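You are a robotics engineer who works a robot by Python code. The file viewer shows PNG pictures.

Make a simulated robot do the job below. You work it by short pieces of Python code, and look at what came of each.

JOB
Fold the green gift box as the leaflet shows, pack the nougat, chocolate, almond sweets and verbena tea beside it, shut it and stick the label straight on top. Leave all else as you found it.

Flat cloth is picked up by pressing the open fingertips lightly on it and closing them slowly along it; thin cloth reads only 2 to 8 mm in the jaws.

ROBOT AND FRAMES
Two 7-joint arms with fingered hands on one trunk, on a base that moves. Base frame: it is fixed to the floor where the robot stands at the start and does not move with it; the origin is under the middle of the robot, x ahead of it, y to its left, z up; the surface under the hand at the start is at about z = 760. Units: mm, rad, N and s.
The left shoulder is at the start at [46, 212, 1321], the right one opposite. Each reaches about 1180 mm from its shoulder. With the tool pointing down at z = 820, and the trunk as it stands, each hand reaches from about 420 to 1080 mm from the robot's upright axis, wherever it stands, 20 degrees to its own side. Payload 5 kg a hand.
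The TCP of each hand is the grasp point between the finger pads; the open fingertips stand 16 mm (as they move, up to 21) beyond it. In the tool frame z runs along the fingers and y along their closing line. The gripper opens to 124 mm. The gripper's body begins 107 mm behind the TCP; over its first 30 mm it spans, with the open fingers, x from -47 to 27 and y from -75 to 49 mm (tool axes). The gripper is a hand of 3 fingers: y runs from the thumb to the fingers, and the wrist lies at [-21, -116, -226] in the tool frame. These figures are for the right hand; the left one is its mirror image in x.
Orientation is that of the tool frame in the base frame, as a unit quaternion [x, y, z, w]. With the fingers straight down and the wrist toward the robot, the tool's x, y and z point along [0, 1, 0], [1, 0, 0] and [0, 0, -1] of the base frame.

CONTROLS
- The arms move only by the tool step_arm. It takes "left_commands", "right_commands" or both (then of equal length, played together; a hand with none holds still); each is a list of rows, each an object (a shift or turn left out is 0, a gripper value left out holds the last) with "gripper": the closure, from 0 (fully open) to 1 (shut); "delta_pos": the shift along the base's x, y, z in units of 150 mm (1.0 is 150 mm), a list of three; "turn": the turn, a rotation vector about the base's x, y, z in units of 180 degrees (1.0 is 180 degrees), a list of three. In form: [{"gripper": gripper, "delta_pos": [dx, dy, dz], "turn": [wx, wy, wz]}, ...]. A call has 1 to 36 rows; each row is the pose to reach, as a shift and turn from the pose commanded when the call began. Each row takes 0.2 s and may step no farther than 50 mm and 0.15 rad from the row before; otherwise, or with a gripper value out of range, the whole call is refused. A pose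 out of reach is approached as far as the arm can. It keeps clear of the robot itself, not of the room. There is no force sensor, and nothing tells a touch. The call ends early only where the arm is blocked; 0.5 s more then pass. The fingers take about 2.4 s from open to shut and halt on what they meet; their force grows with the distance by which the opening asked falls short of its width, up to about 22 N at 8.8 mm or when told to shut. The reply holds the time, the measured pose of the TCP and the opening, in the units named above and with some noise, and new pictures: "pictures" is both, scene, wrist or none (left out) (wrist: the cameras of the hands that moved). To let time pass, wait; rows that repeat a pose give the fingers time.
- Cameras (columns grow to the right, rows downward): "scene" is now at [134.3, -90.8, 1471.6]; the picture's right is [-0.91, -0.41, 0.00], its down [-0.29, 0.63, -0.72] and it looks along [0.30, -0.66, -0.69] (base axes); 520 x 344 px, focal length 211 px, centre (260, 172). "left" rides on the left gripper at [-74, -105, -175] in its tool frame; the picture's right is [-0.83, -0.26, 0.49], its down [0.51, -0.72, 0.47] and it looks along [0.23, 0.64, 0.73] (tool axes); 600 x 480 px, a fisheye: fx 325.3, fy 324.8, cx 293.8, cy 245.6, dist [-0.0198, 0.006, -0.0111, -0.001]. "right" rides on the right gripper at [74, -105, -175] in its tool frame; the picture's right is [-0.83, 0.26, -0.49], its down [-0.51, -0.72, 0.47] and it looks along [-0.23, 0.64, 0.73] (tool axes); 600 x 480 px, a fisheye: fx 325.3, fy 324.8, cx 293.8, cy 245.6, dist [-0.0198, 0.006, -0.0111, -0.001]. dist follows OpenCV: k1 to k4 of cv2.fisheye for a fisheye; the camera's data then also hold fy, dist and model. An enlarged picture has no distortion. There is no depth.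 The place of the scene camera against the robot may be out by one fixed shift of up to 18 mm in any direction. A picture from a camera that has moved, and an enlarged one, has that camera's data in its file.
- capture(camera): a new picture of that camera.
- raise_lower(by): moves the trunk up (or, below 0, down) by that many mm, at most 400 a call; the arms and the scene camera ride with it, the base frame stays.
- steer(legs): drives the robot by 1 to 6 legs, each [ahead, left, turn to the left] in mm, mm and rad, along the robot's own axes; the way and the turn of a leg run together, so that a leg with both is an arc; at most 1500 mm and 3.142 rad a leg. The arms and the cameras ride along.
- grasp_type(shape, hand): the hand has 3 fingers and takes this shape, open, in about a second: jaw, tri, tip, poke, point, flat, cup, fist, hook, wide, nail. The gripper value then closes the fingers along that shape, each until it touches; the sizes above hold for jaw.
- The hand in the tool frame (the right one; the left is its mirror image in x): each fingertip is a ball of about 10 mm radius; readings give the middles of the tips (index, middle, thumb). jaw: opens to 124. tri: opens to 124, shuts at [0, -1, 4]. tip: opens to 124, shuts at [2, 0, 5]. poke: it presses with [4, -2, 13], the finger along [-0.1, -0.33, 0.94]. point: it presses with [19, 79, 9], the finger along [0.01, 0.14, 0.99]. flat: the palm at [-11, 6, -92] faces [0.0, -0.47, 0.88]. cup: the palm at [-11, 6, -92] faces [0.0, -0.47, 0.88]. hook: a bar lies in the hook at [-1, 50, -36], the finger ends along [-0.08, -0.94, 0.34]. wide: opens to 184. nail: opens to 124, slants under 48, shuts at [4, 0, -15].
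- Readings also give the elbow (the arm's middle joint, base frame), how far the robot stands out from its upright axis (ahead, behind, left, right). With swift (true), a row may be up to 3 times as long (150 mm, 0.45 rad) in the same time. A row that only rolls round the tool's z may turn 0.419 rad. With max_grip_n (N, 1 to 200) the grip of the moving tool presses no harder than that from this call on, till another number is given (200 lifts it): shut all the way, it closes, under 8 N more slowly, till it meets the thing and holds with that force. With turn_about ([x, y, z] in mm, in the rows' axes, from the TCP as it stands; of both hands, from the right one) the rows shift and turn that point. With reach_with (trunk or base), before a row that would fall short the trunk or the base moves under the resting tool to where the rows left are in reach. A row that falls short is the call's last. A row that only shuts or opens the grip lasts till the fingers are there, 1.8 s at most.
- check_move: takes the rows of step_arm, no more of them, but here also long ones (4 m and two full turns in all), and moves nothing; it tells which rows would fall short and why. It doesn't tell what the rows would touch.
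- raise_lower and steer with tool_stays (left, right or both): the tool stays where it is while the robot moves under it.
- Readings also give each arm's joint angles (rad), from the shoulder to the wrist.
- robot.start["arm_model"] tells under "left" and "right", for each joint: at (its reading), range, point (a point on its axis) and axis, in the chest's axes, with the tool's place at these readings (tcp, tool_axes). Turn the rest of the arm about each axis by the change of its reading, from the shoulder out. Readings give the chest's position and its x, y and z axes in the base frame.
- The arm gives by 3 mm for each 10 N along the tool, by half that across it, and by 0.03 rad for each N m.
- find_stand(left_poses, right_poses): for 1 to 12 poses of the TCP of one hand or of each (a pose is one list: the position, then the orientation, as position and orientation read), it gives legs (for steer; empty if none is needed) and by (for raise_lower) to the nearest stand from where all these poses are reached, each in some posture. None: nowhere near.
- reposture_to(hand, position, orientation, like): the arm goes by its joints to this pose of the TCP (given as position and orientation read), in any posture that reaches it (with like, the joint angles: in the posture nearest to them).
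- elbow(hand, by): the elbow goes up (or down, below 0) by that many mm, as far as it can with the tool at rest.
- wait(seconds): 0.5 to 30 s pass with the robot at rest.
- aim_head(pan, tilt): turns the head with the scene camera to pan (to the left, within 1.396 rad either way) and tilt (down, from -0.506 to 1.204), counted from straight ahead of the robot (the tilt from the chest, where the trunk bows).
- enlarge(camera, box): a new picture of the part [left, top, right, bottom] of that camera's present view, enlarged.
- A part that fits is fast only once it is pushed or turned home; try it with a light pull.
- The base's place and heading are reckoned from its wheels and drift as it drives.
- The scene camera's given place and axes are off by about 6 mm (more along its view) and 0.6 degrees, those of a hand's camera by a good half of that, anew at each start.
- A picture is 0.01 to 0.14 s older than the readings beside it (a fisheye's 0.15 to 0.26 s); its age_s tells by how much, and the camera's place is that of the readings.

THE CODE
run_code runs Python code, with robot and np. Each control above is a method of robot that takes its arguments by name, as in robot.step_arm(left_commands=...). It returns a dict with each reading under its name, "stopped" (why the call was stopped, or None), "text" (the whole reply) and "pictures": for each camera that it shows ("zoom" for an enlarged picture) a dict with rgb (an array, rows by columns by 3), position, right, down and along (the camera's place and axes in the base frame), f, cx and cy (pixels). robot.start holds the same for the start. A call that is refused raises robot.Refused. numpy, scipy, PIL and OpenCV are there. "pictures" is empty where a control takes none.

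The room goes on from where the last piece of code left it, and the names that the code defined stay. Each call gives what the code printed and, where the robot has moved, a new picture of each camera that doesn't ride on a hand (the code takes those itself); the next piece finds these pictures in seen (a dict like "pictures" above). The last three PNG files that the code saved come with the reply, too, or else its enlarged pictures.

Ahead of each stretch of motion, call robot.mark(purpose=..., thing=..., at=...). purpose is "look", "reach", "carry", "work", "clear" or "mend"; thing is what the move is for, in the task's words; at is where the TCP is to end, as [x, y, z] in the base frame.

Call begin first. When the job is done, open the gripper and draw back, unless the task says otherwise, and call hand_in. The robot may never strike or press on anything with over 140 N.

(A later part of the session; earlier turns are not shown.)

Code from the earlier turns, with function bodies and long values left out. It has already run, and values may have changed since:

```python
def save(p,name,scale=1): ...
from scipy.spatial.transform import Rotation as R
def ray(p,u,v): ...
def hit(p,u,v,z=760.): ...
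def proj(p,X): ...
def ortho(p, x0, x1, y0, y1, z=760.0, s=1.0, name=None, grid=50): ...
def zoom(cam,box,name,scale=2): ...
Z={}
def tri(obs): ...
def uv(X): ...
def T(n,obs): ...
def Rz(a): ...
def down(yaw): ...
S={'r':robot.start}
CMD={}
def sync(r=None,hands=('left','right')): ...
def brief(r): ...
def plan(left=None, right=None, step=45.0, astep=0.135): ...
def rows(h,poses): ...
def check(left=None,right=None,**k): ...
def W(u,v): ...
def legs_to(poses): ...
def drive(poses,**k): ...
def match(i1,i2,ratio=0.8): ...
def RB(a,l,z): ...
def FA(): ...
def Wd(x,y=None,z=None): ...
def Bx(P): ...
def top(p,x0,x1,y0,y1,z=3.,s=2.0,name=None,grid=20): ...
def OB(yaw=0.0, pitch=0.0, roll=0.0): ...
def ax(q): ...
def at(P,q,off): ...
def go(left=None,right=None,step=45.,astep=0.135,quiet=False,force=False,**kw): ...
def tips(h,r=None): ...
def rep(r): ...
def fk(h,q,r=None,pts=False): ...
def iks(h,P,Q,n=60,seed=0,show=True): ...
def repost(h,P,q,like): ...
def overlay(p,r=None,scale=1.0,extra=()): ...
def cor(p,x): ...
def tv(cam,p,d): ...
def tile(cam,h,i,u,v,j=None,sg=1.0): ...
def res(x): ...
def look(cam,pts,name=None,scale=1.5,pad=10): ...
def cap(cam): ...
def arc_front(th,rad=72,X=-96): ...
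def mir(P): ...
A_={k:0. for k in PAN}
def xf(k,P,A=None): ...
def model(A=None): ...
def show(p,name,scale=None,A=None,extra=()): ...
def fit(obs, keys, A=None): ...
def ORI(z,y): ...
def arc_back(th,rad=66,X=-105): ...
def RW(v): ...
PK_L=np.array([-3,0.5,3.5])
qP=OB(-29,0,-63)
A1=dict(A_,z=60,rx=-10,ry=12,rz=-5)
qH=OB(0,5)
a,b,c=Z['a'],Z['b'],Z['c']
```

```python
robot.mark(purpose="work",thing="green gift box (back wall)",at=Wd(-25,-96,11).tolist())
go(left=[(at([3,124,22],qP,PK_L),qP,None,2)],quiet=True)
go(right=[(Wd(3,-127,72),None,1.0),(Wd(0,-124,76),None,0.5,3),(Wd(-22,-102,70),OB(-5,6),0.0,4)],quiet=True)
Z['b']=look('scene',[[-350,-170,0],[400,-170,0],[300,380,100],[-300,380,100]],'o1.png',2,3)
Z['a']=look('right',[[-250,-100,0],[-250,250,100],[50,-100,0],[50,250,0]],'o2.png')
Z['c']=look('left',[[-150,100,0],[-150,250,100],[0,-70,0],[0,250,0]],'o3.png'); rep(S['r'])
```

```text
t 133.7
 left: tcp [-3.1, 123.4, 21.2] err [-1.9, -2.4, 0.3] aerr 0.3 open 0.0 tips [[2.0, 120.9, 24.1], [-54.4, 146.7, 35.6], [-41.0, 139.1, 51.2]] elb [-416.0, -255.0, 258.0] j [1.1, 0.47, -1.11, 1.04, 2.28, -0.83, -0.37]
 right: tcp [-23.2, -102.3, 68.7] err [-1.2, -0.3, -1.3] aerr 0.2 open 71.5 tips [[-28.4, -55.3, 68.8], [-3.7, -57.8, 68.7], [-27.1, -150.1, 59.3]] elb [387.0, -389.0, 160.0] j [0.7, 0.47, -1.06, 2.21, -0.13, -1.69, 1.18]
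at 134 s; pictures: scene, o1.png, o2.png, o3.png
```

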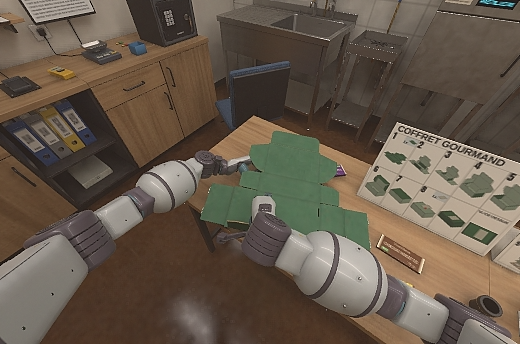

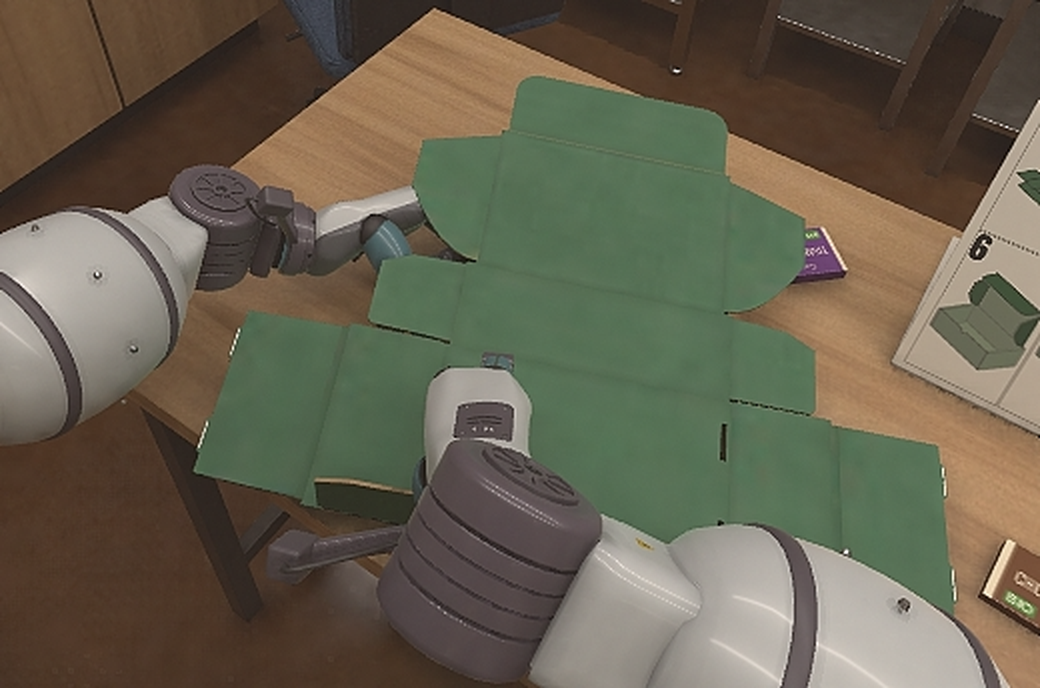

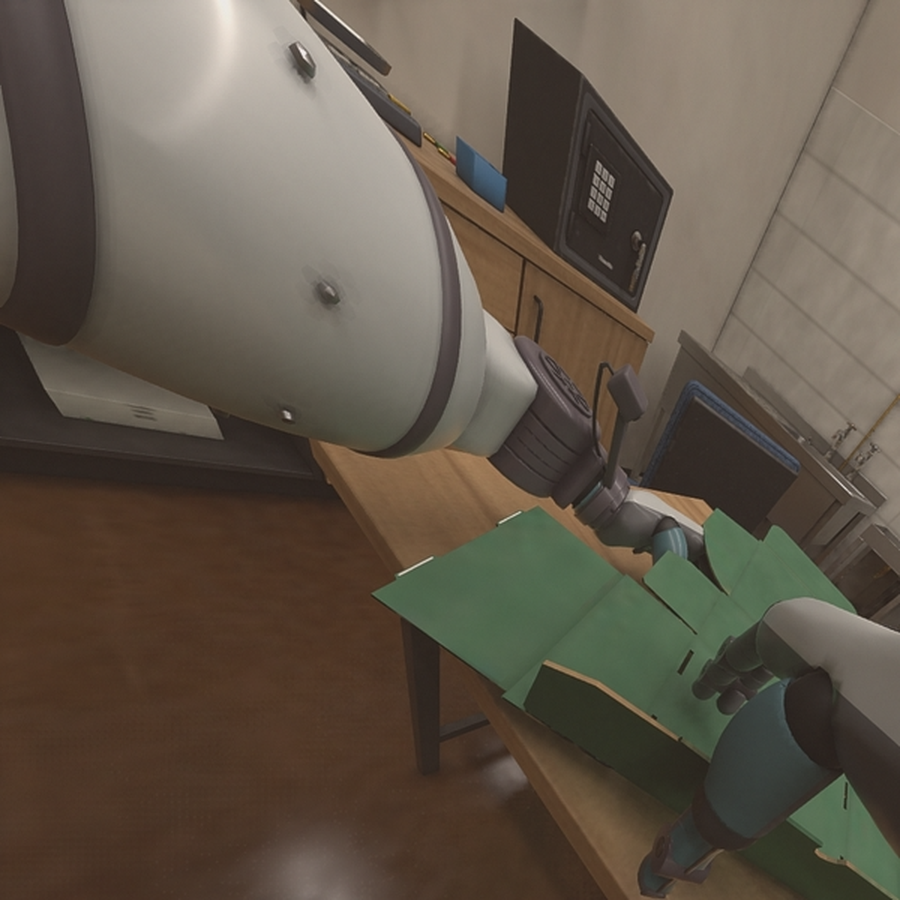

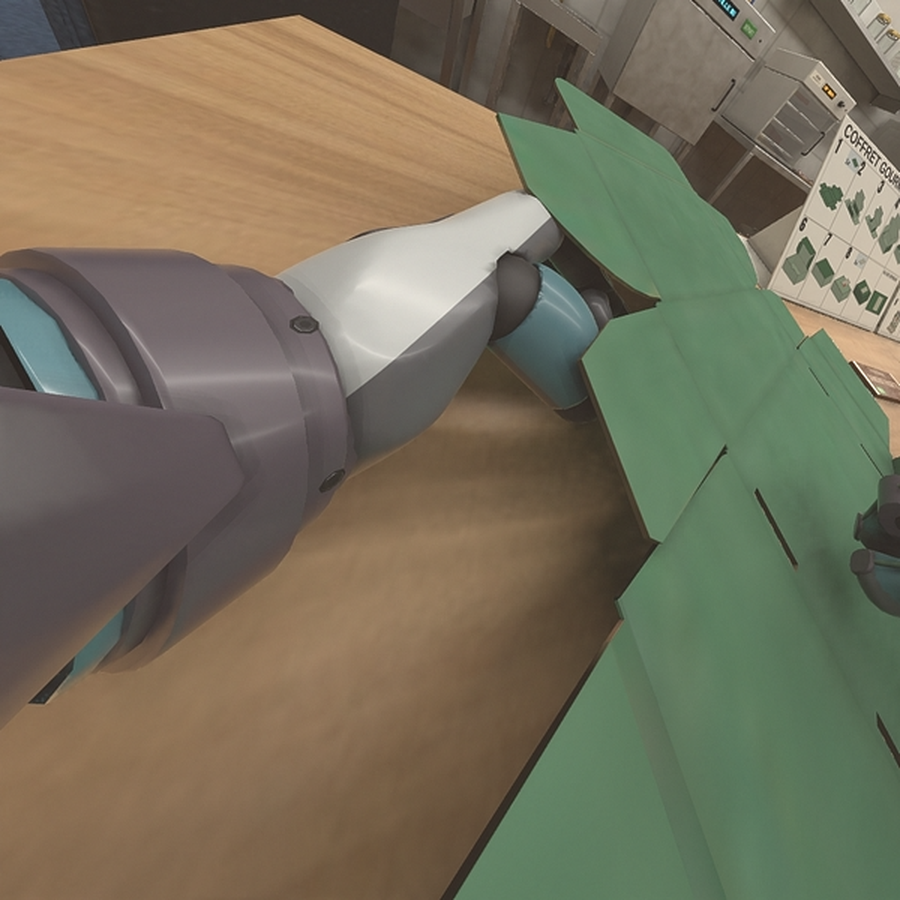

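```python
a,b,c=Z['a'],Z['b'],Z['c']
fit([(c,1.5,(584,362),'eBL',(-188,138,1.2)),(c,1.5,(500,115),'dL',(-181,274,1.2)),(c,1.5,(776,528),'base',(-113.5,40.5,1.2)),
     (b,2,(383,262),'eBL',(-188,138,1.2)),(b,2,(248,312),'IL',(-286,71,1.2)),(b,2,(194,471),'IL',(-286,-71,1.2)),(b,2,(422,140),'dL',(-181,274,1.2)),(b,2,(724,442),'base',(113.5,40.5,1.2)),(b,2,(805,218),'dR',(181,274,1.2)),(b,2,(938,445),'IR',(286,71,1.2)),
     (a,1.5,(372,594),'IL',(-286,-71,1.2)),(a,1.5,(538,506),'IL',(-286,71,1.2)),(a,1.5,(545,663),'eFL',(-187.6,-139.5,0)),(a,1.5,(686,661),'base',(-113.5,40.5,1.2))],['x','y','z','rx','ry','rz','F','B','SL','SR','lid','eBL'],A1)
for k,p in (('base',(-117,-75)),('base',(117,-75)),('base',(-88,5)),('base',(-117,75)),('B',(-117,156)),('B',(-72,158)),('eBL',(-188,138)),('dL',(-181,222)),('IL',(-286,71)),('IR',(286,-71))): print(k,p,xf(k,p,A1).round())
```

```text
{'x': 64.9, 'y': -53.7, 'z': 33.1, 'rx': 8.5, 'ry': 5.8, 'rz': -9.5, 'F': 85.1, 'B': 10.6, 'SL': -0.7, 'SR': 3.4, 'lid': -11.9, 'eBL': -2.0} res [1.6 3.3 0.7 1.3 0.3 2.6 2.1 1.4 1.2 0.2 1.5 2.6 0.7 1.3]
base (-117, -75) [ -63. -109.   39.]
base (117, -75) [ 167. -145.   12.]
base (-88, 5) [-21. -35.  46.]
base (-117, 75) [-37.  38.  59.]
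B (-117, 156) [-22. 113.  85.]
B (-72, 158) [ 22. 108.  80.]
eBL (-188, 138) [-95. 108.  85.]
dL (-181, 222) [-74. 188. 100.]
IL (-286, 71) [-204.   61.   76.]
IR (286, -71) [ 334. -169.    3.]
at 134 s; pictures: none, as the robot has not moved
```

```python
qH=OB(-8,1)
r=go(right=[(Wd(-32,-104,62),qH,0.0,3),(Wd(-34,-104,30),qH,0.0,4),(Wd(-34,-104,12),qH,0.0,4)])
Z['b']=look('scene',[[-350,-170,0],[400,-170,0],[300,250,250],[-300,250,250]],'o1.png',2,3)
Z['a']=look('right',[[-250,-100,0],[-250,250,100],[50,-100,0],[50,150,200]],'o2.png')
Z['c']=look('left',[[-150,100,0],[-100,200,200],[0,-70,0],[0,250,0]],'o3.png')
```

```text
t 137.1
 left: tcp [-2.3, 122.9, 19.4] err [-1.1, -2.9, -1.5] aerr 0.5 open 0.0 tips [[2.8, 120.4, 22.3], [-53.7, 146.2, 33.3], [-40.5, 138.6, 49.1]] elb [-413.0, -255.0, 255.0] j [1.1, 0.46, -1.1, 1.03, 2.29, -0.83, -0.38]
 right: tcp [-34.0, -102.0, 17.3] err [0.0, 2.0, 5.3] aerr 1.9 open 123.1 tips [[-33.6, -32.5, 15.0], [-7.4, -31.6, 17.8], [-44.6, -174.3, 12.1]] elb [369.0, -394.0, 145.0] j [0.68, 0.44, -1.07, 2.1, -0.14, -1.66, 1.24]
at 137 s; pictures: scene, o1.png, o2.png, o3.png
```

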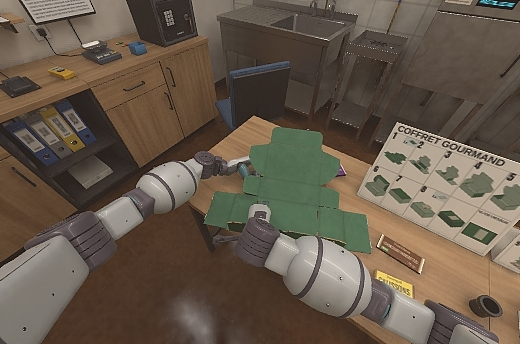

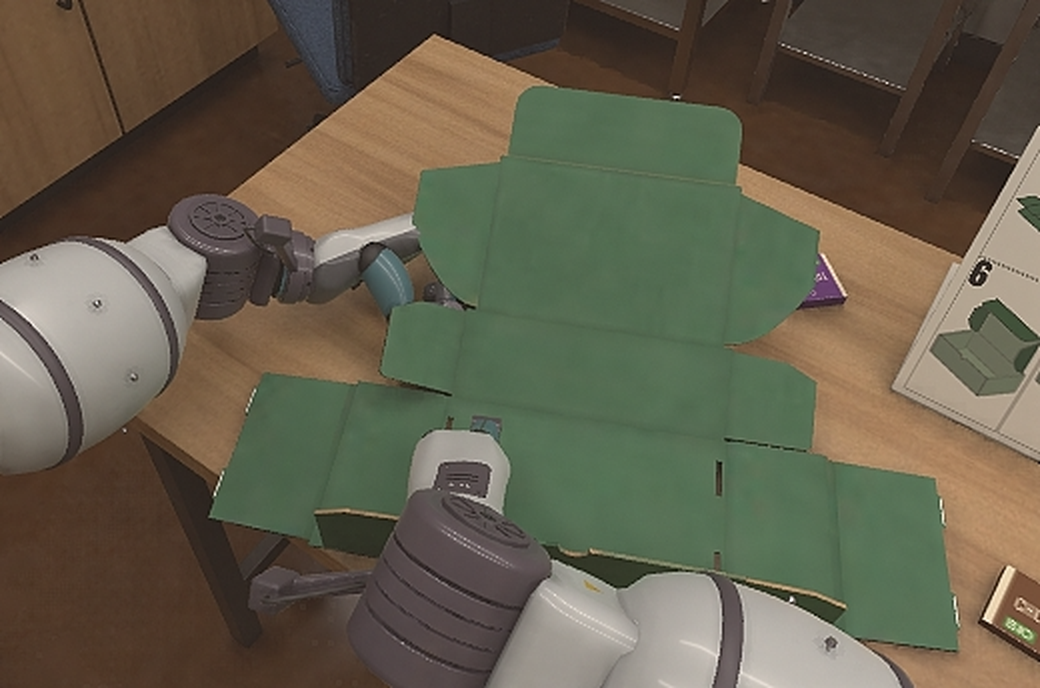

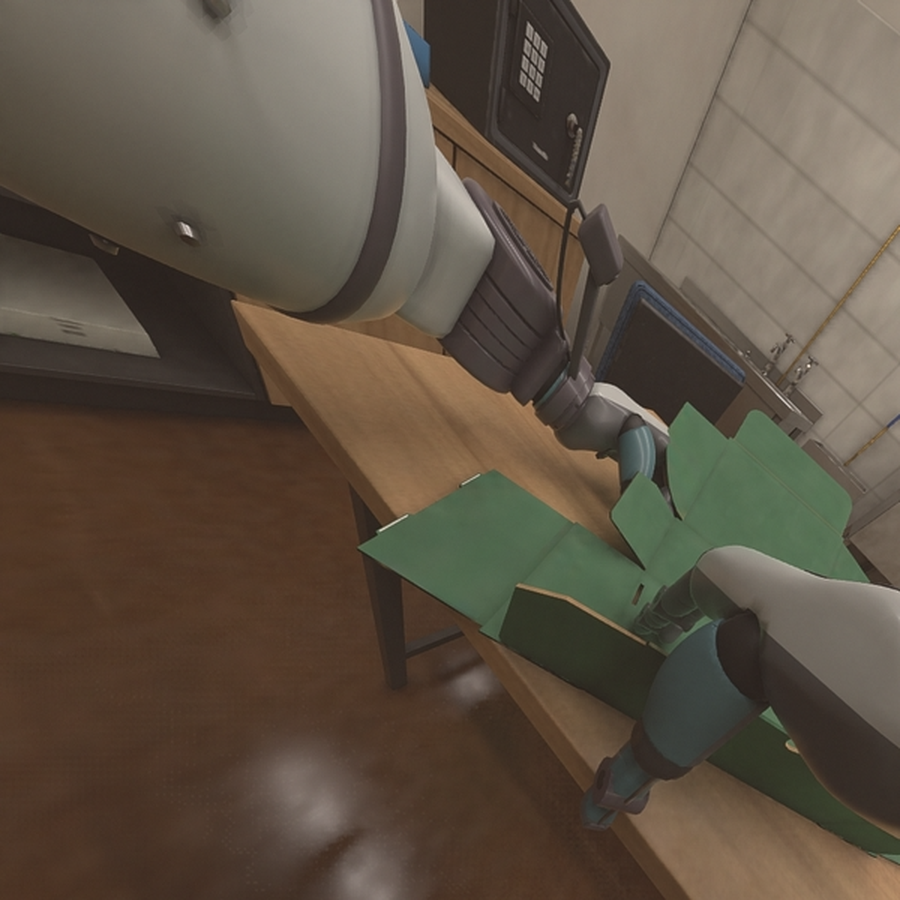

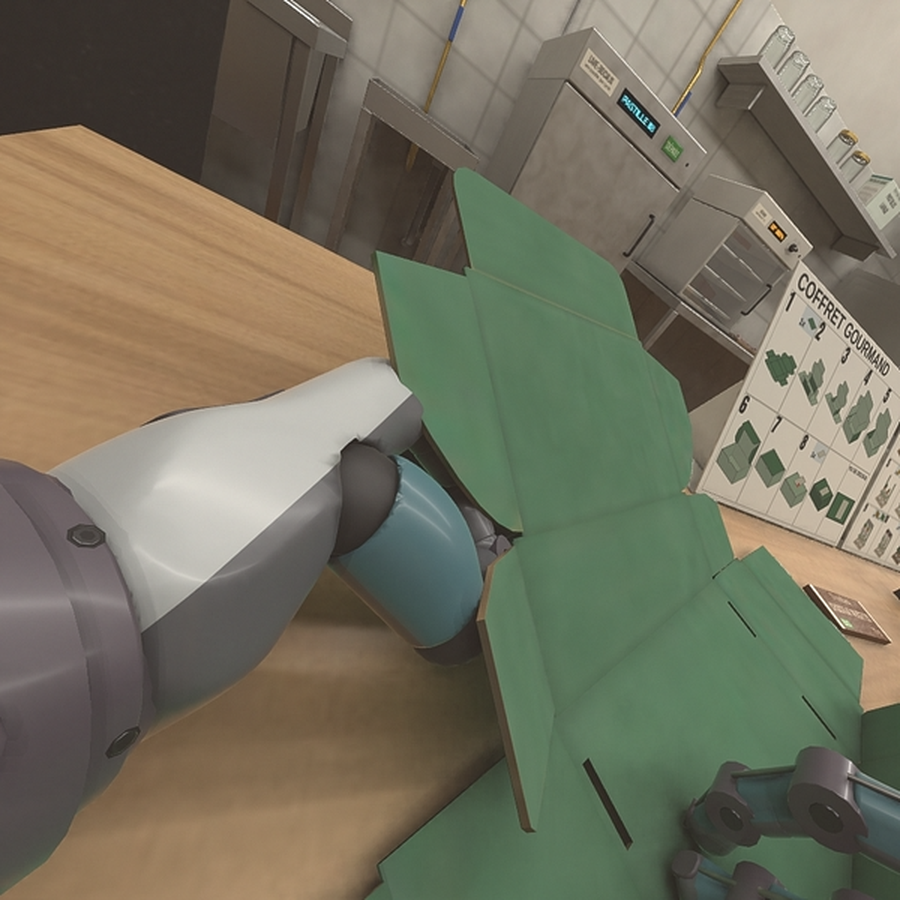

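```python
a,b,c=Z['a'],Z['b'],Z['c']
A1.update(z=0,rx=0,ry=0,B=35,lid=0,eBL=20)
fit([(c,1.5,(484,619),'eBL',(-188,138,1.2)),(c,1.5,(378,252),'dL',(-181,274,1.2)),(c,1.5,(608,803),'base',(-113.5,40.5,1.2)),(c,1.5,(742,618),'base',(113.5,40.5,1.2)),(c,1.5,(819,717),'base',(113.5,-40.5,1.2)),(c,1.5,(470,268),'lid',(-110,304,1.2)),(c,1.5,(516,538),'B',(-117,156,1.2)),
     (b,2,(393,314),'eBL',(-188,138,1.2)),(b,2,(263,374),'IL',(-286,71,1.2)),(b,2,(210,517),'IL',(-286,-71,1.2)),(b,2,(422,171),'dL',(-181,274,1.2)),(b,2,(719,478),'base',(113.5,40.5,1.2)),(b,2,(819,231),'dR',(181,274,1.2)),(b,2,(935,479),'IR',(286,71,1.2)),(b,2,(816,383),'eBR',(188,138,1.2)),(b,2,(958,651),'IR',(286,-71,1.2)),
     (a,1.5,(358,547),'IL',(-286,-71,1.2)),(a,1.5,(495,470),'IL',(-286,71,1.2)),(a,1.5,(517,586),'eFL',(-187.6,-139.5,0)),(a,1.5,(638,593),'base',(-113.5,40.5,1.2))],['x','y','z','rx','ry','rz','F','B','lid','eBL','dL'],A1)
def toflat(P,A=None):
    A=A or A_; return R.from_rotvec(np.radians([A.get('rx',0),A.get('ry',0),A.get('rz',0)])).inv().apply(np.array(P,float)-[A['x'],A['y'],0])
def fromflat(P,A=None):
    A=A or A_; return Rz(np.radians(A['rz'])).apply(np.array(P,float))+[A['x'],A['y'],0]
print(toflat(tips('left'),A1).round(),toflat(tips('right'),A1).round())
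```

```text
{'x': 66.0, 'y': -48.6, 'z': 2.6, 'rx': 1.6, 'ry': 0.3, 'rz': -10.4, 'F': 83.0, 'B': 25.7, 'lid': 0.3, 'eBL': 32.7, 'dL': 15.8} res [1.  3.2 1.  2.4 1.8 2.4 1.2 2.7 1.7 1.9 0.9 1.5 1.7 2.3 1.6 2.  1.3 1.9
 1.2 2.2]
[[ -93.  155.   17.]
 [-153.  171.   27.]
 [-139.  166.   43.]] [[-101.   -2.   14.]
 [ -75.    4.   17.]
 [ -86. -143.   15.]]
at 137 s; pictures: none, as the robot has not moved
```

```python
A_.update({k:A1[k] for k in ('x','y','rz','F')})
def about(P0,q0,pt,axis,ang):
    Rr=R.from_rotvec((np.array(axis,float)@FA())*np.radians(ang)); c=Wd(pt); return (c+Rr.apply(P0-c),Rr*q0)
hx=Rz(np.radians(A_['rz'])).apply([1,0,0]); hp=fromflat([0,75.5,3])
P0,q0=CMD['left']
r=go(left=[(*about(P0,q0,hp,hx,t),None) for t in (7,14,21,28,35,42)],right=[(Wd(-34,-104,10),None,0.0)])
Z['b']=look('scene',[[-350,-170,0],[400,-170,0],[300,150,300],[-300,150,300]],'o1.png',2,3)
Z['a']=look('right',[[-250,-100,0],[-250,250,100],[50,-100,0],[50,100,250]],'o2.png')
```

```text
t 138.8
 left: tcp [-10.3, 90.2, 74.0] err [-3.1, -2.6, 1.6] aerr 0.3 open 0.0 tips [[-5.5, 86.3, 75.1], [-64.0, 100.4, 93.9], [-52.3, 83.7, 102.0]] elb [-436.0, -347.0, 193.0] j [0.82, 0.5, -0.74, 1.32, 2.34, -0.76, -1.12]
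 right: tcp [-33.7, -101.3, 14.1] err [0.3, 2.7, 4.1] aerr 1.9 open 122.0 tips [[-33.1, -31.7, 11.8], [-8.5, -33.8, 12.4], [-44.6, -173.5, 8.9]] elb [366.0, -399.0, 147.0] j [0.68, 0.44, -1.07, 2.09, -0.14, -1.65, 1.24]
at 139 s; pictures: scene, o1.png, o2.png
```

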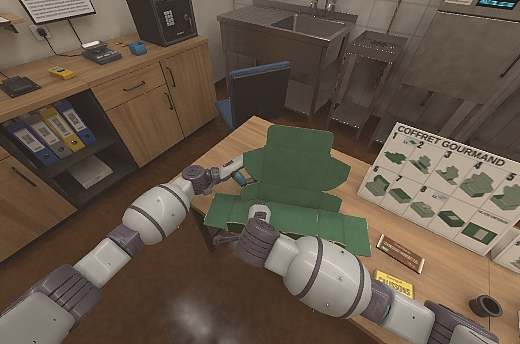

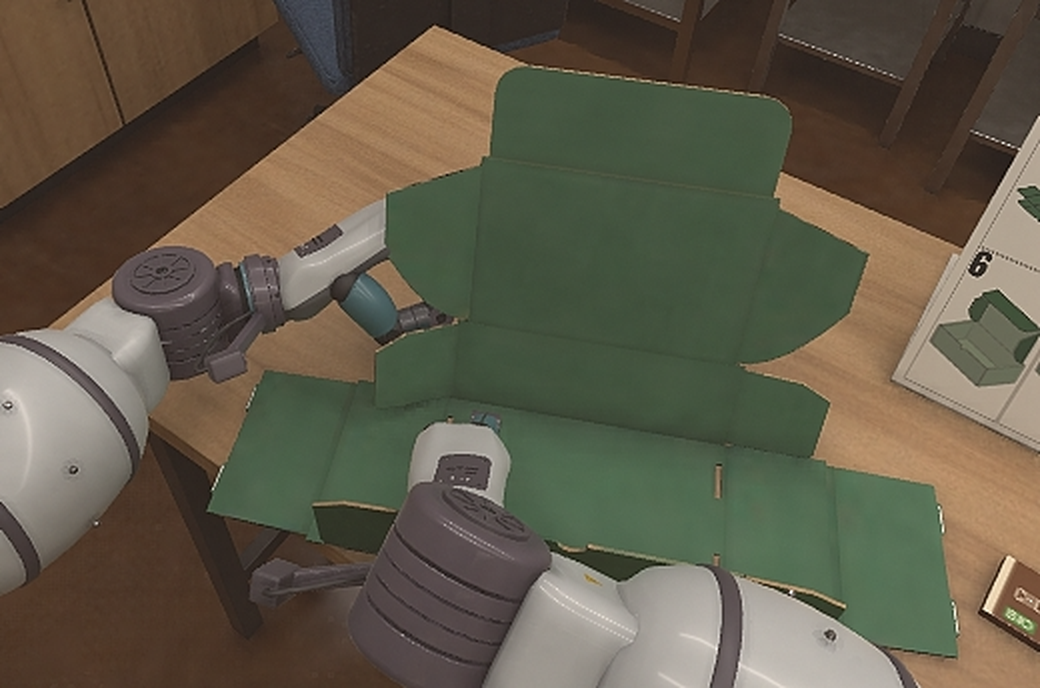

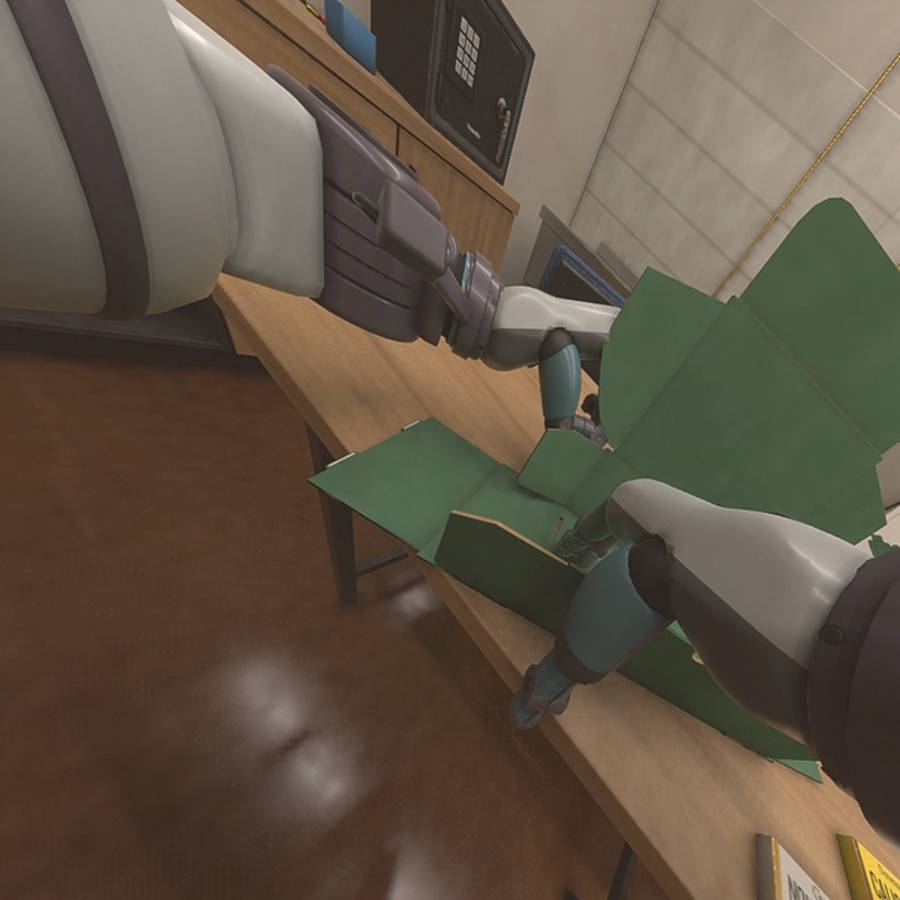

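```python
MCP=np.array([-15,-48,-50.])
def arcB(th,rad=62,X=-103,off=16):
    t=np.radians(th); return fromflat([X,76+rad*np.cos(t)+off*np.sin(t),3+rad*np.sin(t)-off*np.cos(t)])
qB=about(P0,q0,hp,hx,28)[1]
print('mcp now',toflat(Bx(CMD['left'][0]+CMD['left'][1].apply(MCP))).round())
path=[(*about(P0,q0,hp,hx,t),None) for t in (49,56,62)]
path+=[(at(arcB(62,66,-135),qB,MCP),qB,None),(at(arcB(62,62,-103),qB,MCP),qB,None,2)]
path+=[(at(arcB(t),qB,MCP),qB,None) for t in (74,86,98)]
r=go(left=path)
Z['b']=look('scene',[[-350,-170,0],[400,-170,0],[300,100,330],[-300,100,330]],'o1.png',2,3)
Z['a']=look('right',[[-250,-100,0],[-250,250,100],[50,-100,0],[50,50,250]],'o2.png')
Z['c']=look('left',[[-150,100,0],[-100,100,200],[0,-70,0],[50,150,0]],'o3.png')
```

```text
mcp now [-149.   77.   77.]
t 142.0
 left: tcp [37.1, 86.2, 49.8] err [-1.2, -2.2, -0.7] aerr 0.7 open 0.0 tips [[41.9, 82.6, 51.7], [-15.7, 101.8, 68.5], [-3.9, 87.4, 80.0]] elb [-425.0, -323.0, 206.0] j [0.9, 0.48, -0.9, 1.29, 2.28, -0.68, -0.84]
 right: tcp [-33.0, -103.1, 14.0] err [1.0, 0.9, 4.0] aerr 1.8 open 123.0 tips [[-32.4, -33.5, 11.5], [-7.0, -34.1, 12.4], [-43.9, -175.3, 9.0]] elb [369.0, -400.0, 144.0] j [0.68, 0.44, -1.07, 2.09, -0.14, -1.66, 1.24]
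at 142 s; pictures: scene, o1.png, o2.png, o3.png
```

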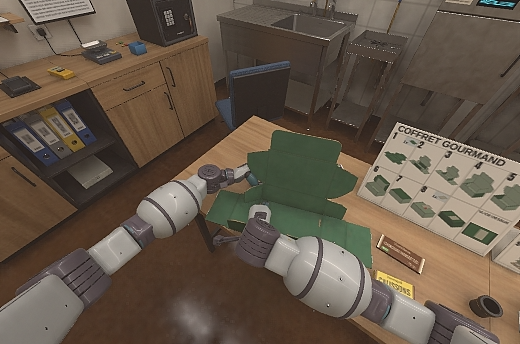

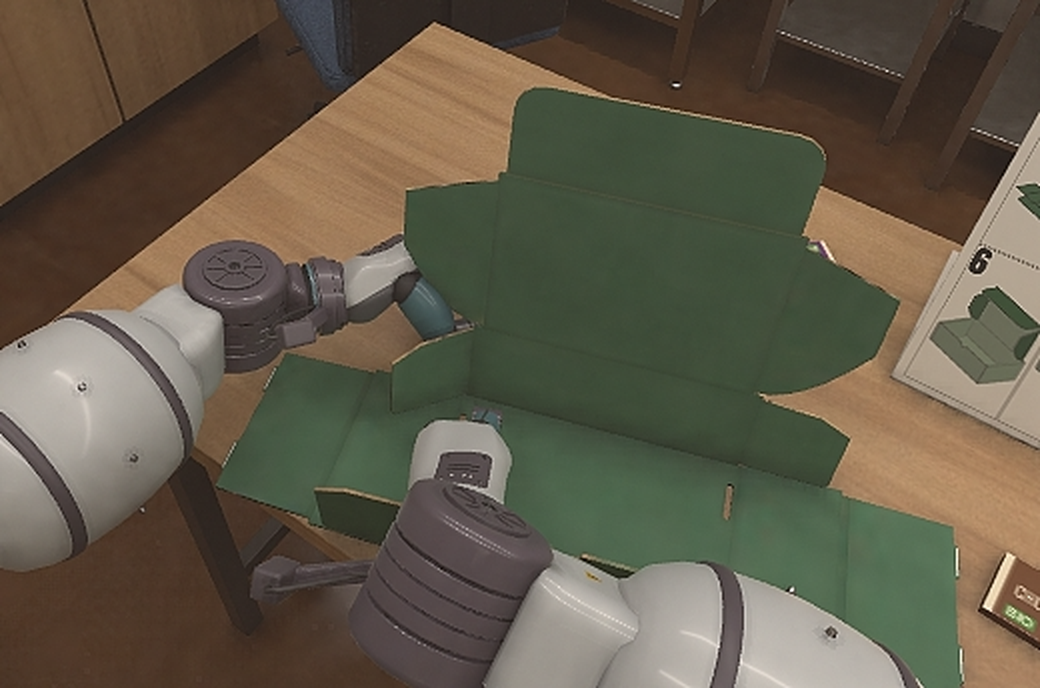

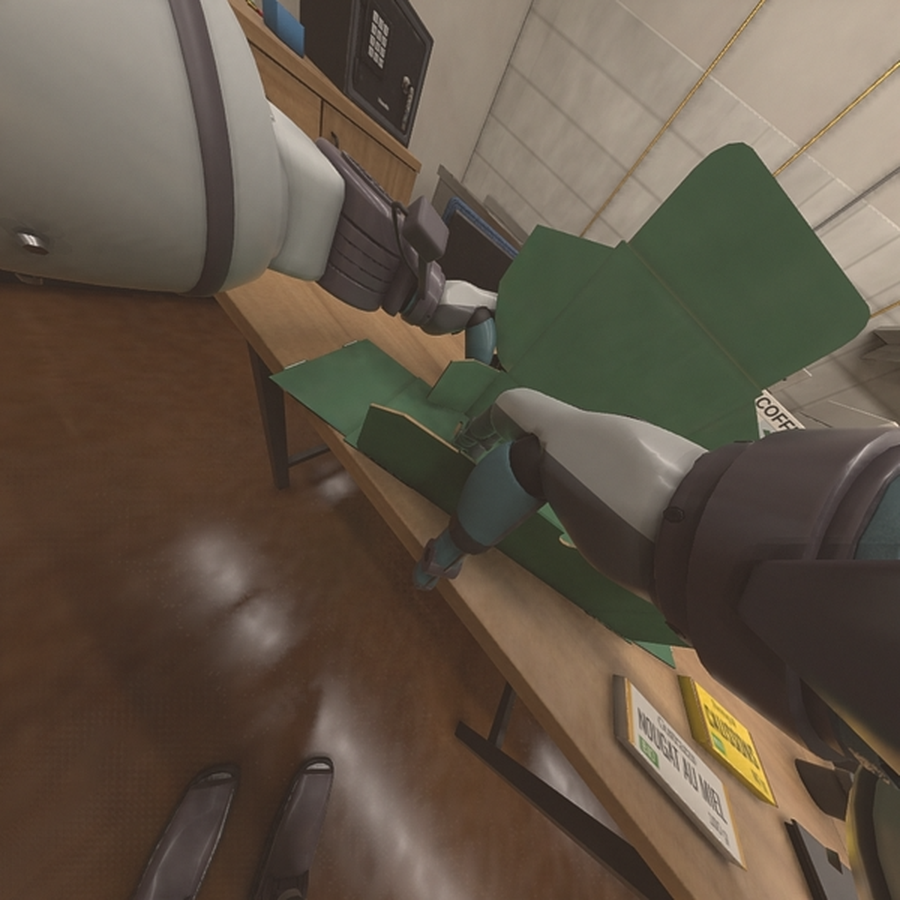

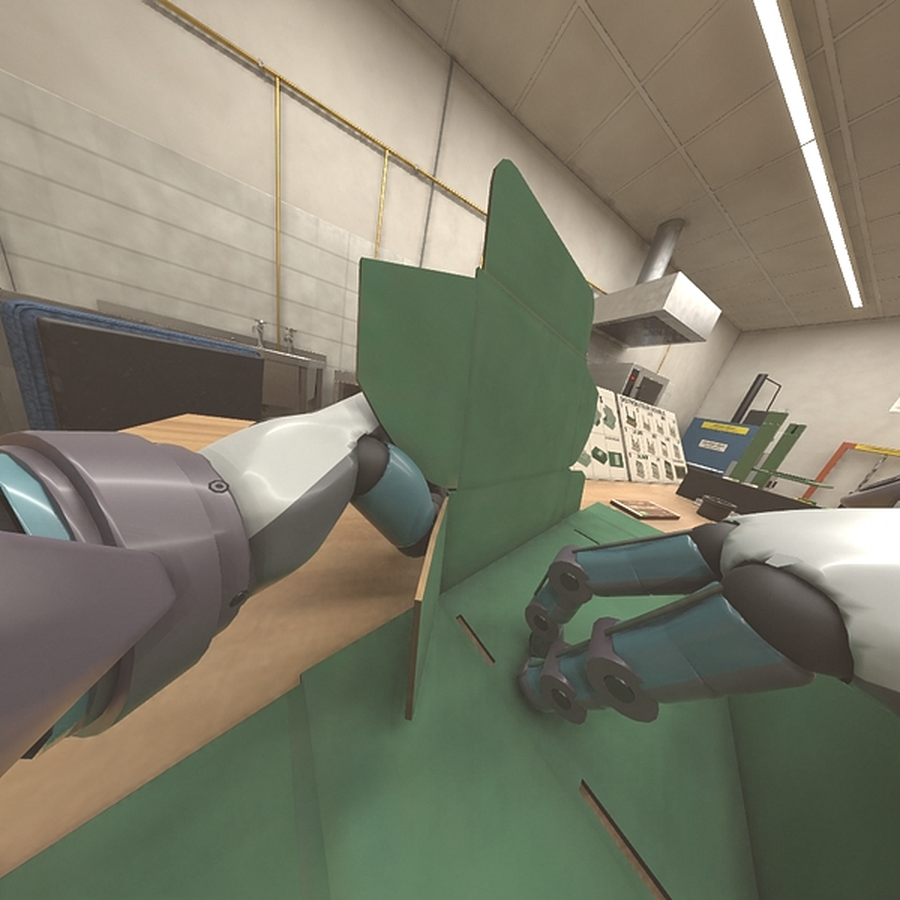

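```python
a,b,c=Z['a'],Z['b'],Z['c']
A1.update(z=0,rx=0,ry=0,B=80,lid=0,eBL=50,rz=-16)
fit([(c,1.5,(418,600),'eBL',(-188,138,0)),(c,1.5,(360,259),'dL',(-181,274,0)),(c,1.5,(476,639),'base',(-113.5,40.5,1.2)),(c,1.5,(478,268),'lid',(-110,304,0)),(c,1.5,(448,494),'B',(-117,156,0)),(c,1.5,(301,675),'SL',(-201,77,1.2)),
     (b,2,(392,366),'eBL',(-188,138,0)),(b,2,(285,353),'IL',(-286,71,1.2)),(b,2,(217,487),'IL',(-286,-71,1.2)),(b,2,(406,188),'dL',(-181,274,0)),(b,2,(729,501),'base',(113.5,40.5,1.2)),(b,2,(900,301),'dR',(181,274,0)),(b,2,(954,528),'IR',(286,71,1.2)),(b,2,(850,440),'eBR',(188,138,0)),(b,2,(500,172),'lid',(-110,304,0)),(b,2,(809,238),'lid',(110,304,0)),
     (a,1.5,(270,377),'IL',(-286,-71,1.2)),(a,1.5,(367,339),'IL',(-286,71,1.2)),(a,1.5,(371,404),'eFL',(-187.6,-139.5,0)),(a,1.5,(538,225),'dL',(-181,274,0))],['x','y','rz','F','B','lid','eBL','dL'],A1)
print(toflat(tips('left'),A1).round(),toflat(tips('right'),A1).round(),xf('IR',(286,-71),A1).round())
print('mcp now',toflat(Bx(CMD['left'][0]+CMD['left'][1].apply(MCP)),A1).round())
def dot(P,r=15):
    return [np.array([P+r*np.array(f(t)) for t in np.linspace(0,6.3,20)]) for f in (lambda t:(np.cos(t),np.sin(t),0),lambda t:(0,np.cos(t),np.sin(t)),lambda t:(np.cos(t),0,np.sin(t)))]
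m=Bx(np.array(S['r']['left_position'])+R.from_quat(S['r']['left_orientation']).apply(MCP))
Z['c2']=look('left',[m+[-60,-60,-60],m+[60,60,60],m+[60,-60,60]]); show(Z['c2'],'o1.png',A=A1,extra=dot(m))
Z['b2']=look('scene',[m+[-100,-60,-60],m+[100,60,60]]); show(Z['b2'],'o2.png',A=A1,extra=dot(m))
```

```text
{'x': 67.3, 'y': -65.7, 'rz': -17.4, 'F': 86.4, 'B': 78.7, 'lid': -1.6, 'eBL': 42.3, 'dL': -1.3} res [0.5 1.9 1.3 2.  0.9 0.9 0.9 3.3 1.4 0.9 2.6 1.1 4.1 0.4 2.4 2.2 0.  2.6
 0.2 1.6]
[[ -69.  134.   52.]
 [-129.  135.   68.]
 [-114.  125.   80.]] [[-105.    1.   11.]
 [ -80.    8.   12.]
 [ -73. -138.    9.]] [ 319. -219.   13.]
mcp now [-119.   86.   67.]
at 142 s; pictures: o1.png, o2.png
```

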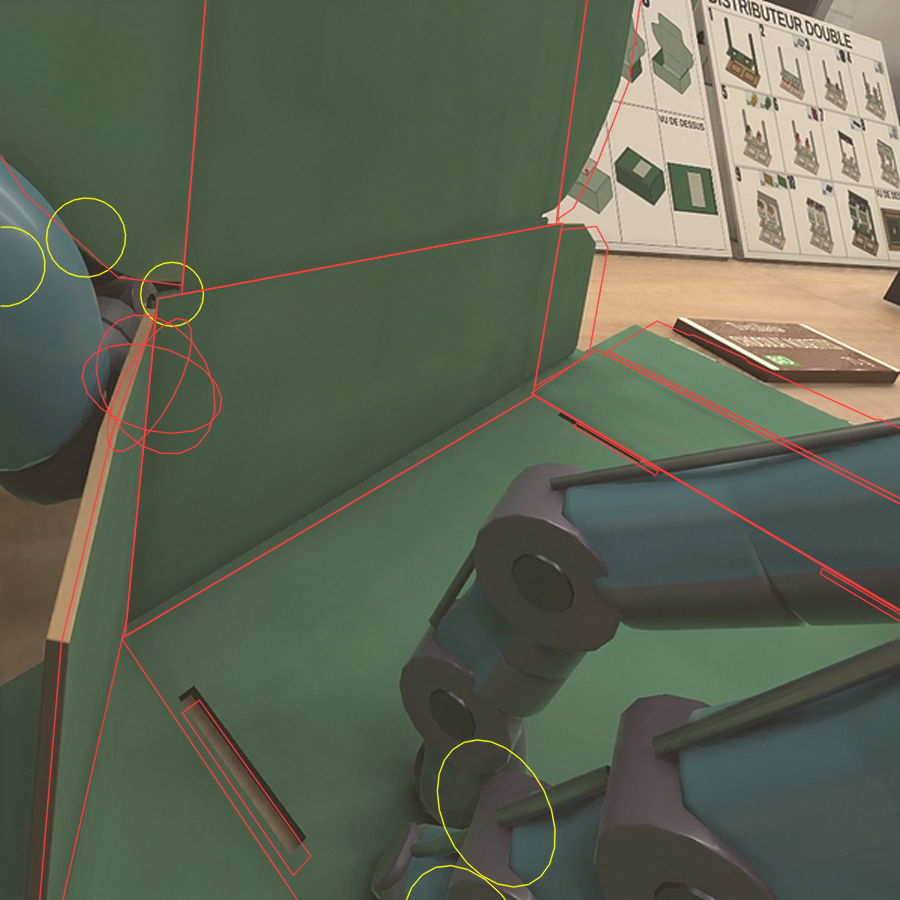

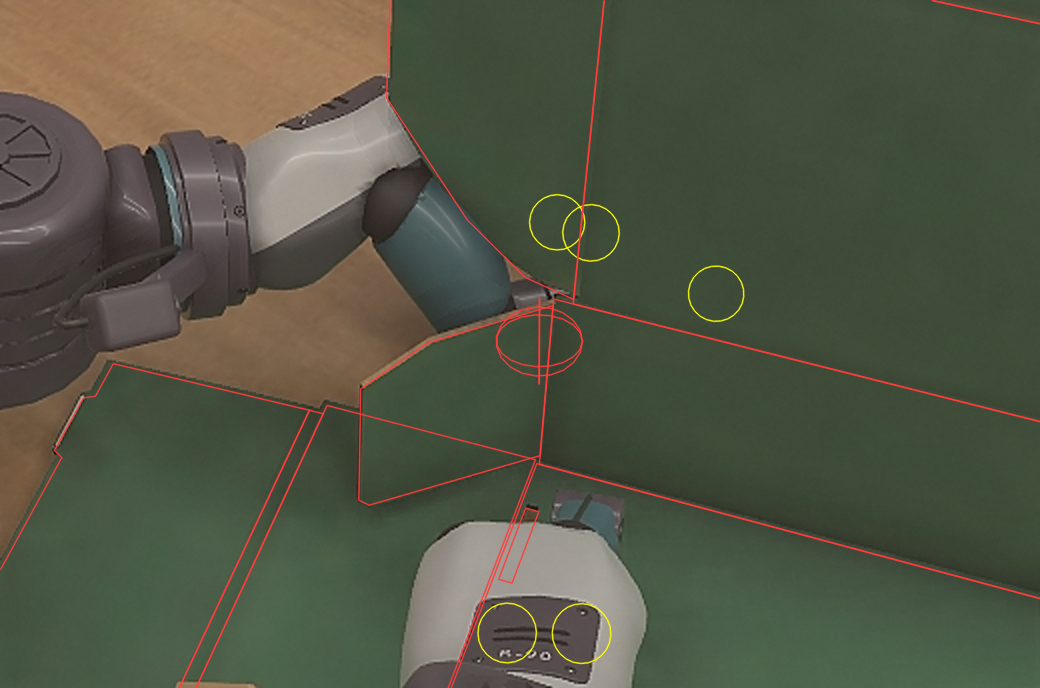

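```python
X,e=tri([(Z['c2'],48/1.5,445/1.5),(Z['b2'],472/2,325/2)]); print(toflat(Bx(X),A1),e)
qq=R.from_quat(S['r']['left_orientation']); print('tool',qq.inv().apply(X-S['r']['left_position']))
top(Z['a'],100,500,-400,-50,z=10,s=2,name='o1.png');
q=look('right',[[150,-350,0],[450,-350,0],[450,-100,0],[150,-100,0]]); show(q,'o2.png',A=A1)
```

```text
[-144.71620484   84.53155009   60.32354693] [array([-3.2, -6.8]), array([-0.3,  2.8])]
tool [  1.07939401 -55.28646844 -68.31048095]
at 142 s; pictures: o1.png, o2.png
```

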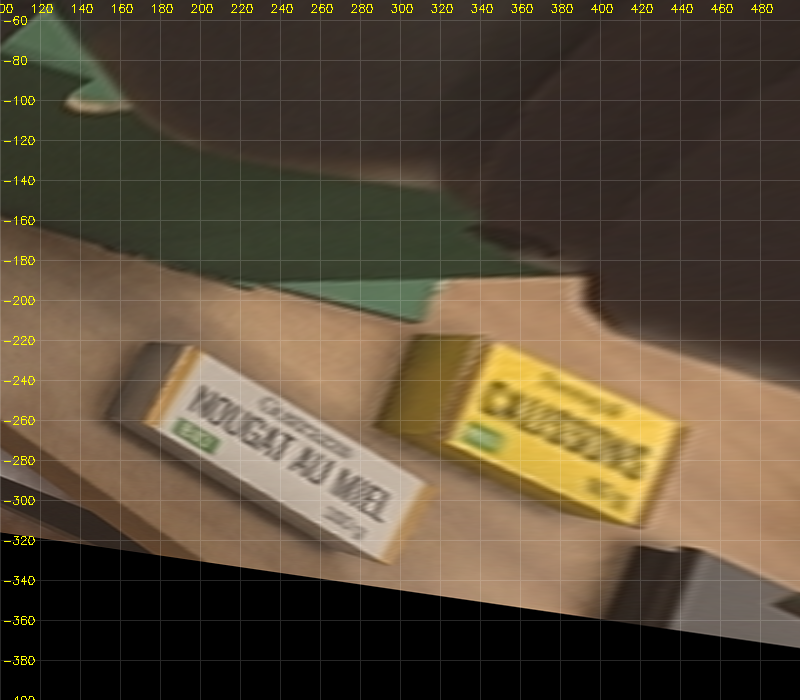

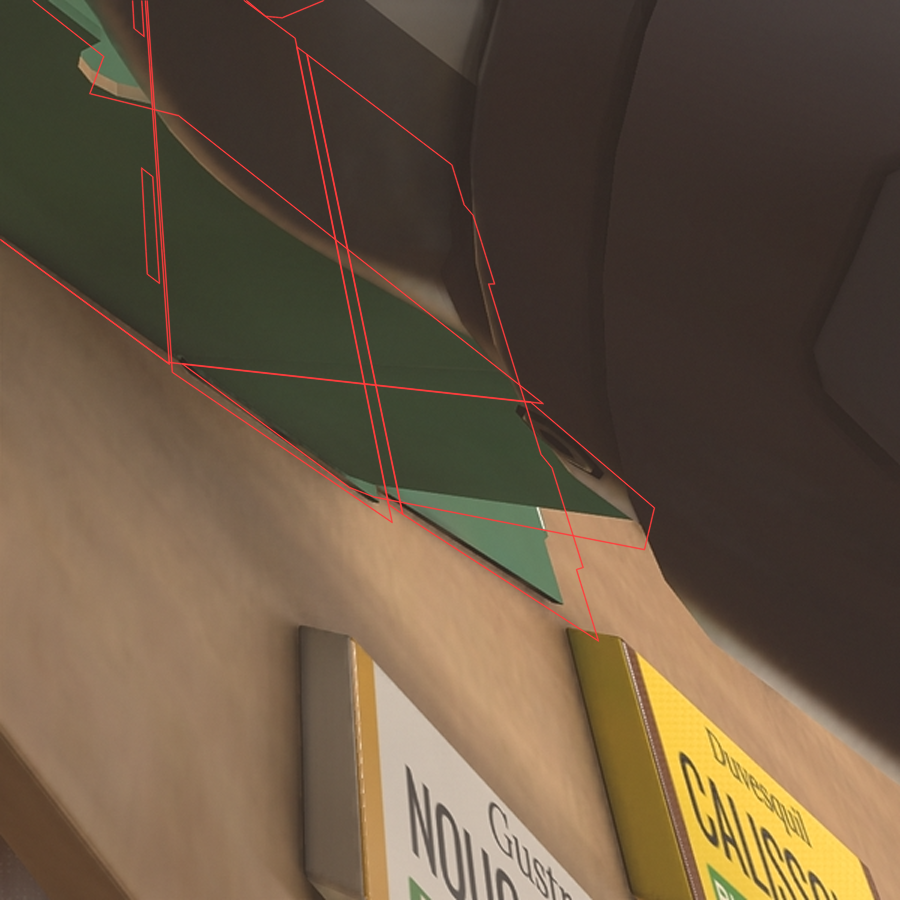

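```python
robot.mark(purpose="mend",thing="green gift box (turn it square again)",at=Wd(-57,-92,11).tolist())
qP=OB(-41,0,-63)
go(left=[(at(fromflat([-72,150,30],A1),qB,PK_L),qB,None,3),(at([-30,125,25],OB(-35,8,-62),PK_L),OB(-35,8,-62),None),(at([-80,125,24],qP,PK_L),qP,None)],step=25,quiet=True)
FM=np.array([-3.5,71.3,4.5])
cur=Bx(CMD['right'][0]+CMD['right'][1].apply(FM)); print(cur)
r=go(right=[(at(cur+np.array([-37,13,1.5])*s,OB(-8+19*s,1),FM),OB(-8+19*s,1),0.0) for s in np.linspace(0.15,1,7)])
Z['b']=look('scene',[[-350,-170,0],[400,-170,0],[300,250,250],[-300,250,250]],'o1.png',2,3)
Z['a']=look('right',[[-250,-100,0],[-250,250,100],[50,-100,0],[50,150,200]],'o2.png')
Z['c']=look('left',[[-150,100,0],[-100,200,200],[0,-70,0],[0,250,0]],'o3.png')
```

```text
[-20.60160091 -33.81397468   6.74504195]
t 146.3
 left: tcp [-84.7, 126.8, 23.4] err [-0.9, -0.7, 0.5] aerr 0.4 open 0.0 tips [[-80.2, 123.4, 26.2], [-130.1, 160.1, 38.1], [-118.9, 149.7, 52.9]] elb [-398.0, -224.0, 280.0] j [1.18, 0.42, -1.07, 0.76, 2.29, -1.22, -0.56]
 right: tcp [-45.5, -91.1, 15.2] err [1.9, 0.5, 3.7] aerr 1.4 open 122.9 tips [[-67.7, -25.2, 12.1], [-44.5, -18.3, 13.0], [-32.0, -162.9, 10.7]] elb [403.0, -378.0, 171.0] j [0.75, 0.51, -1.1, 2.09, 0.03, -1.43, 1.02]
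at 146 s; pictures: scene, o1.png, o2.png, o3.png
```

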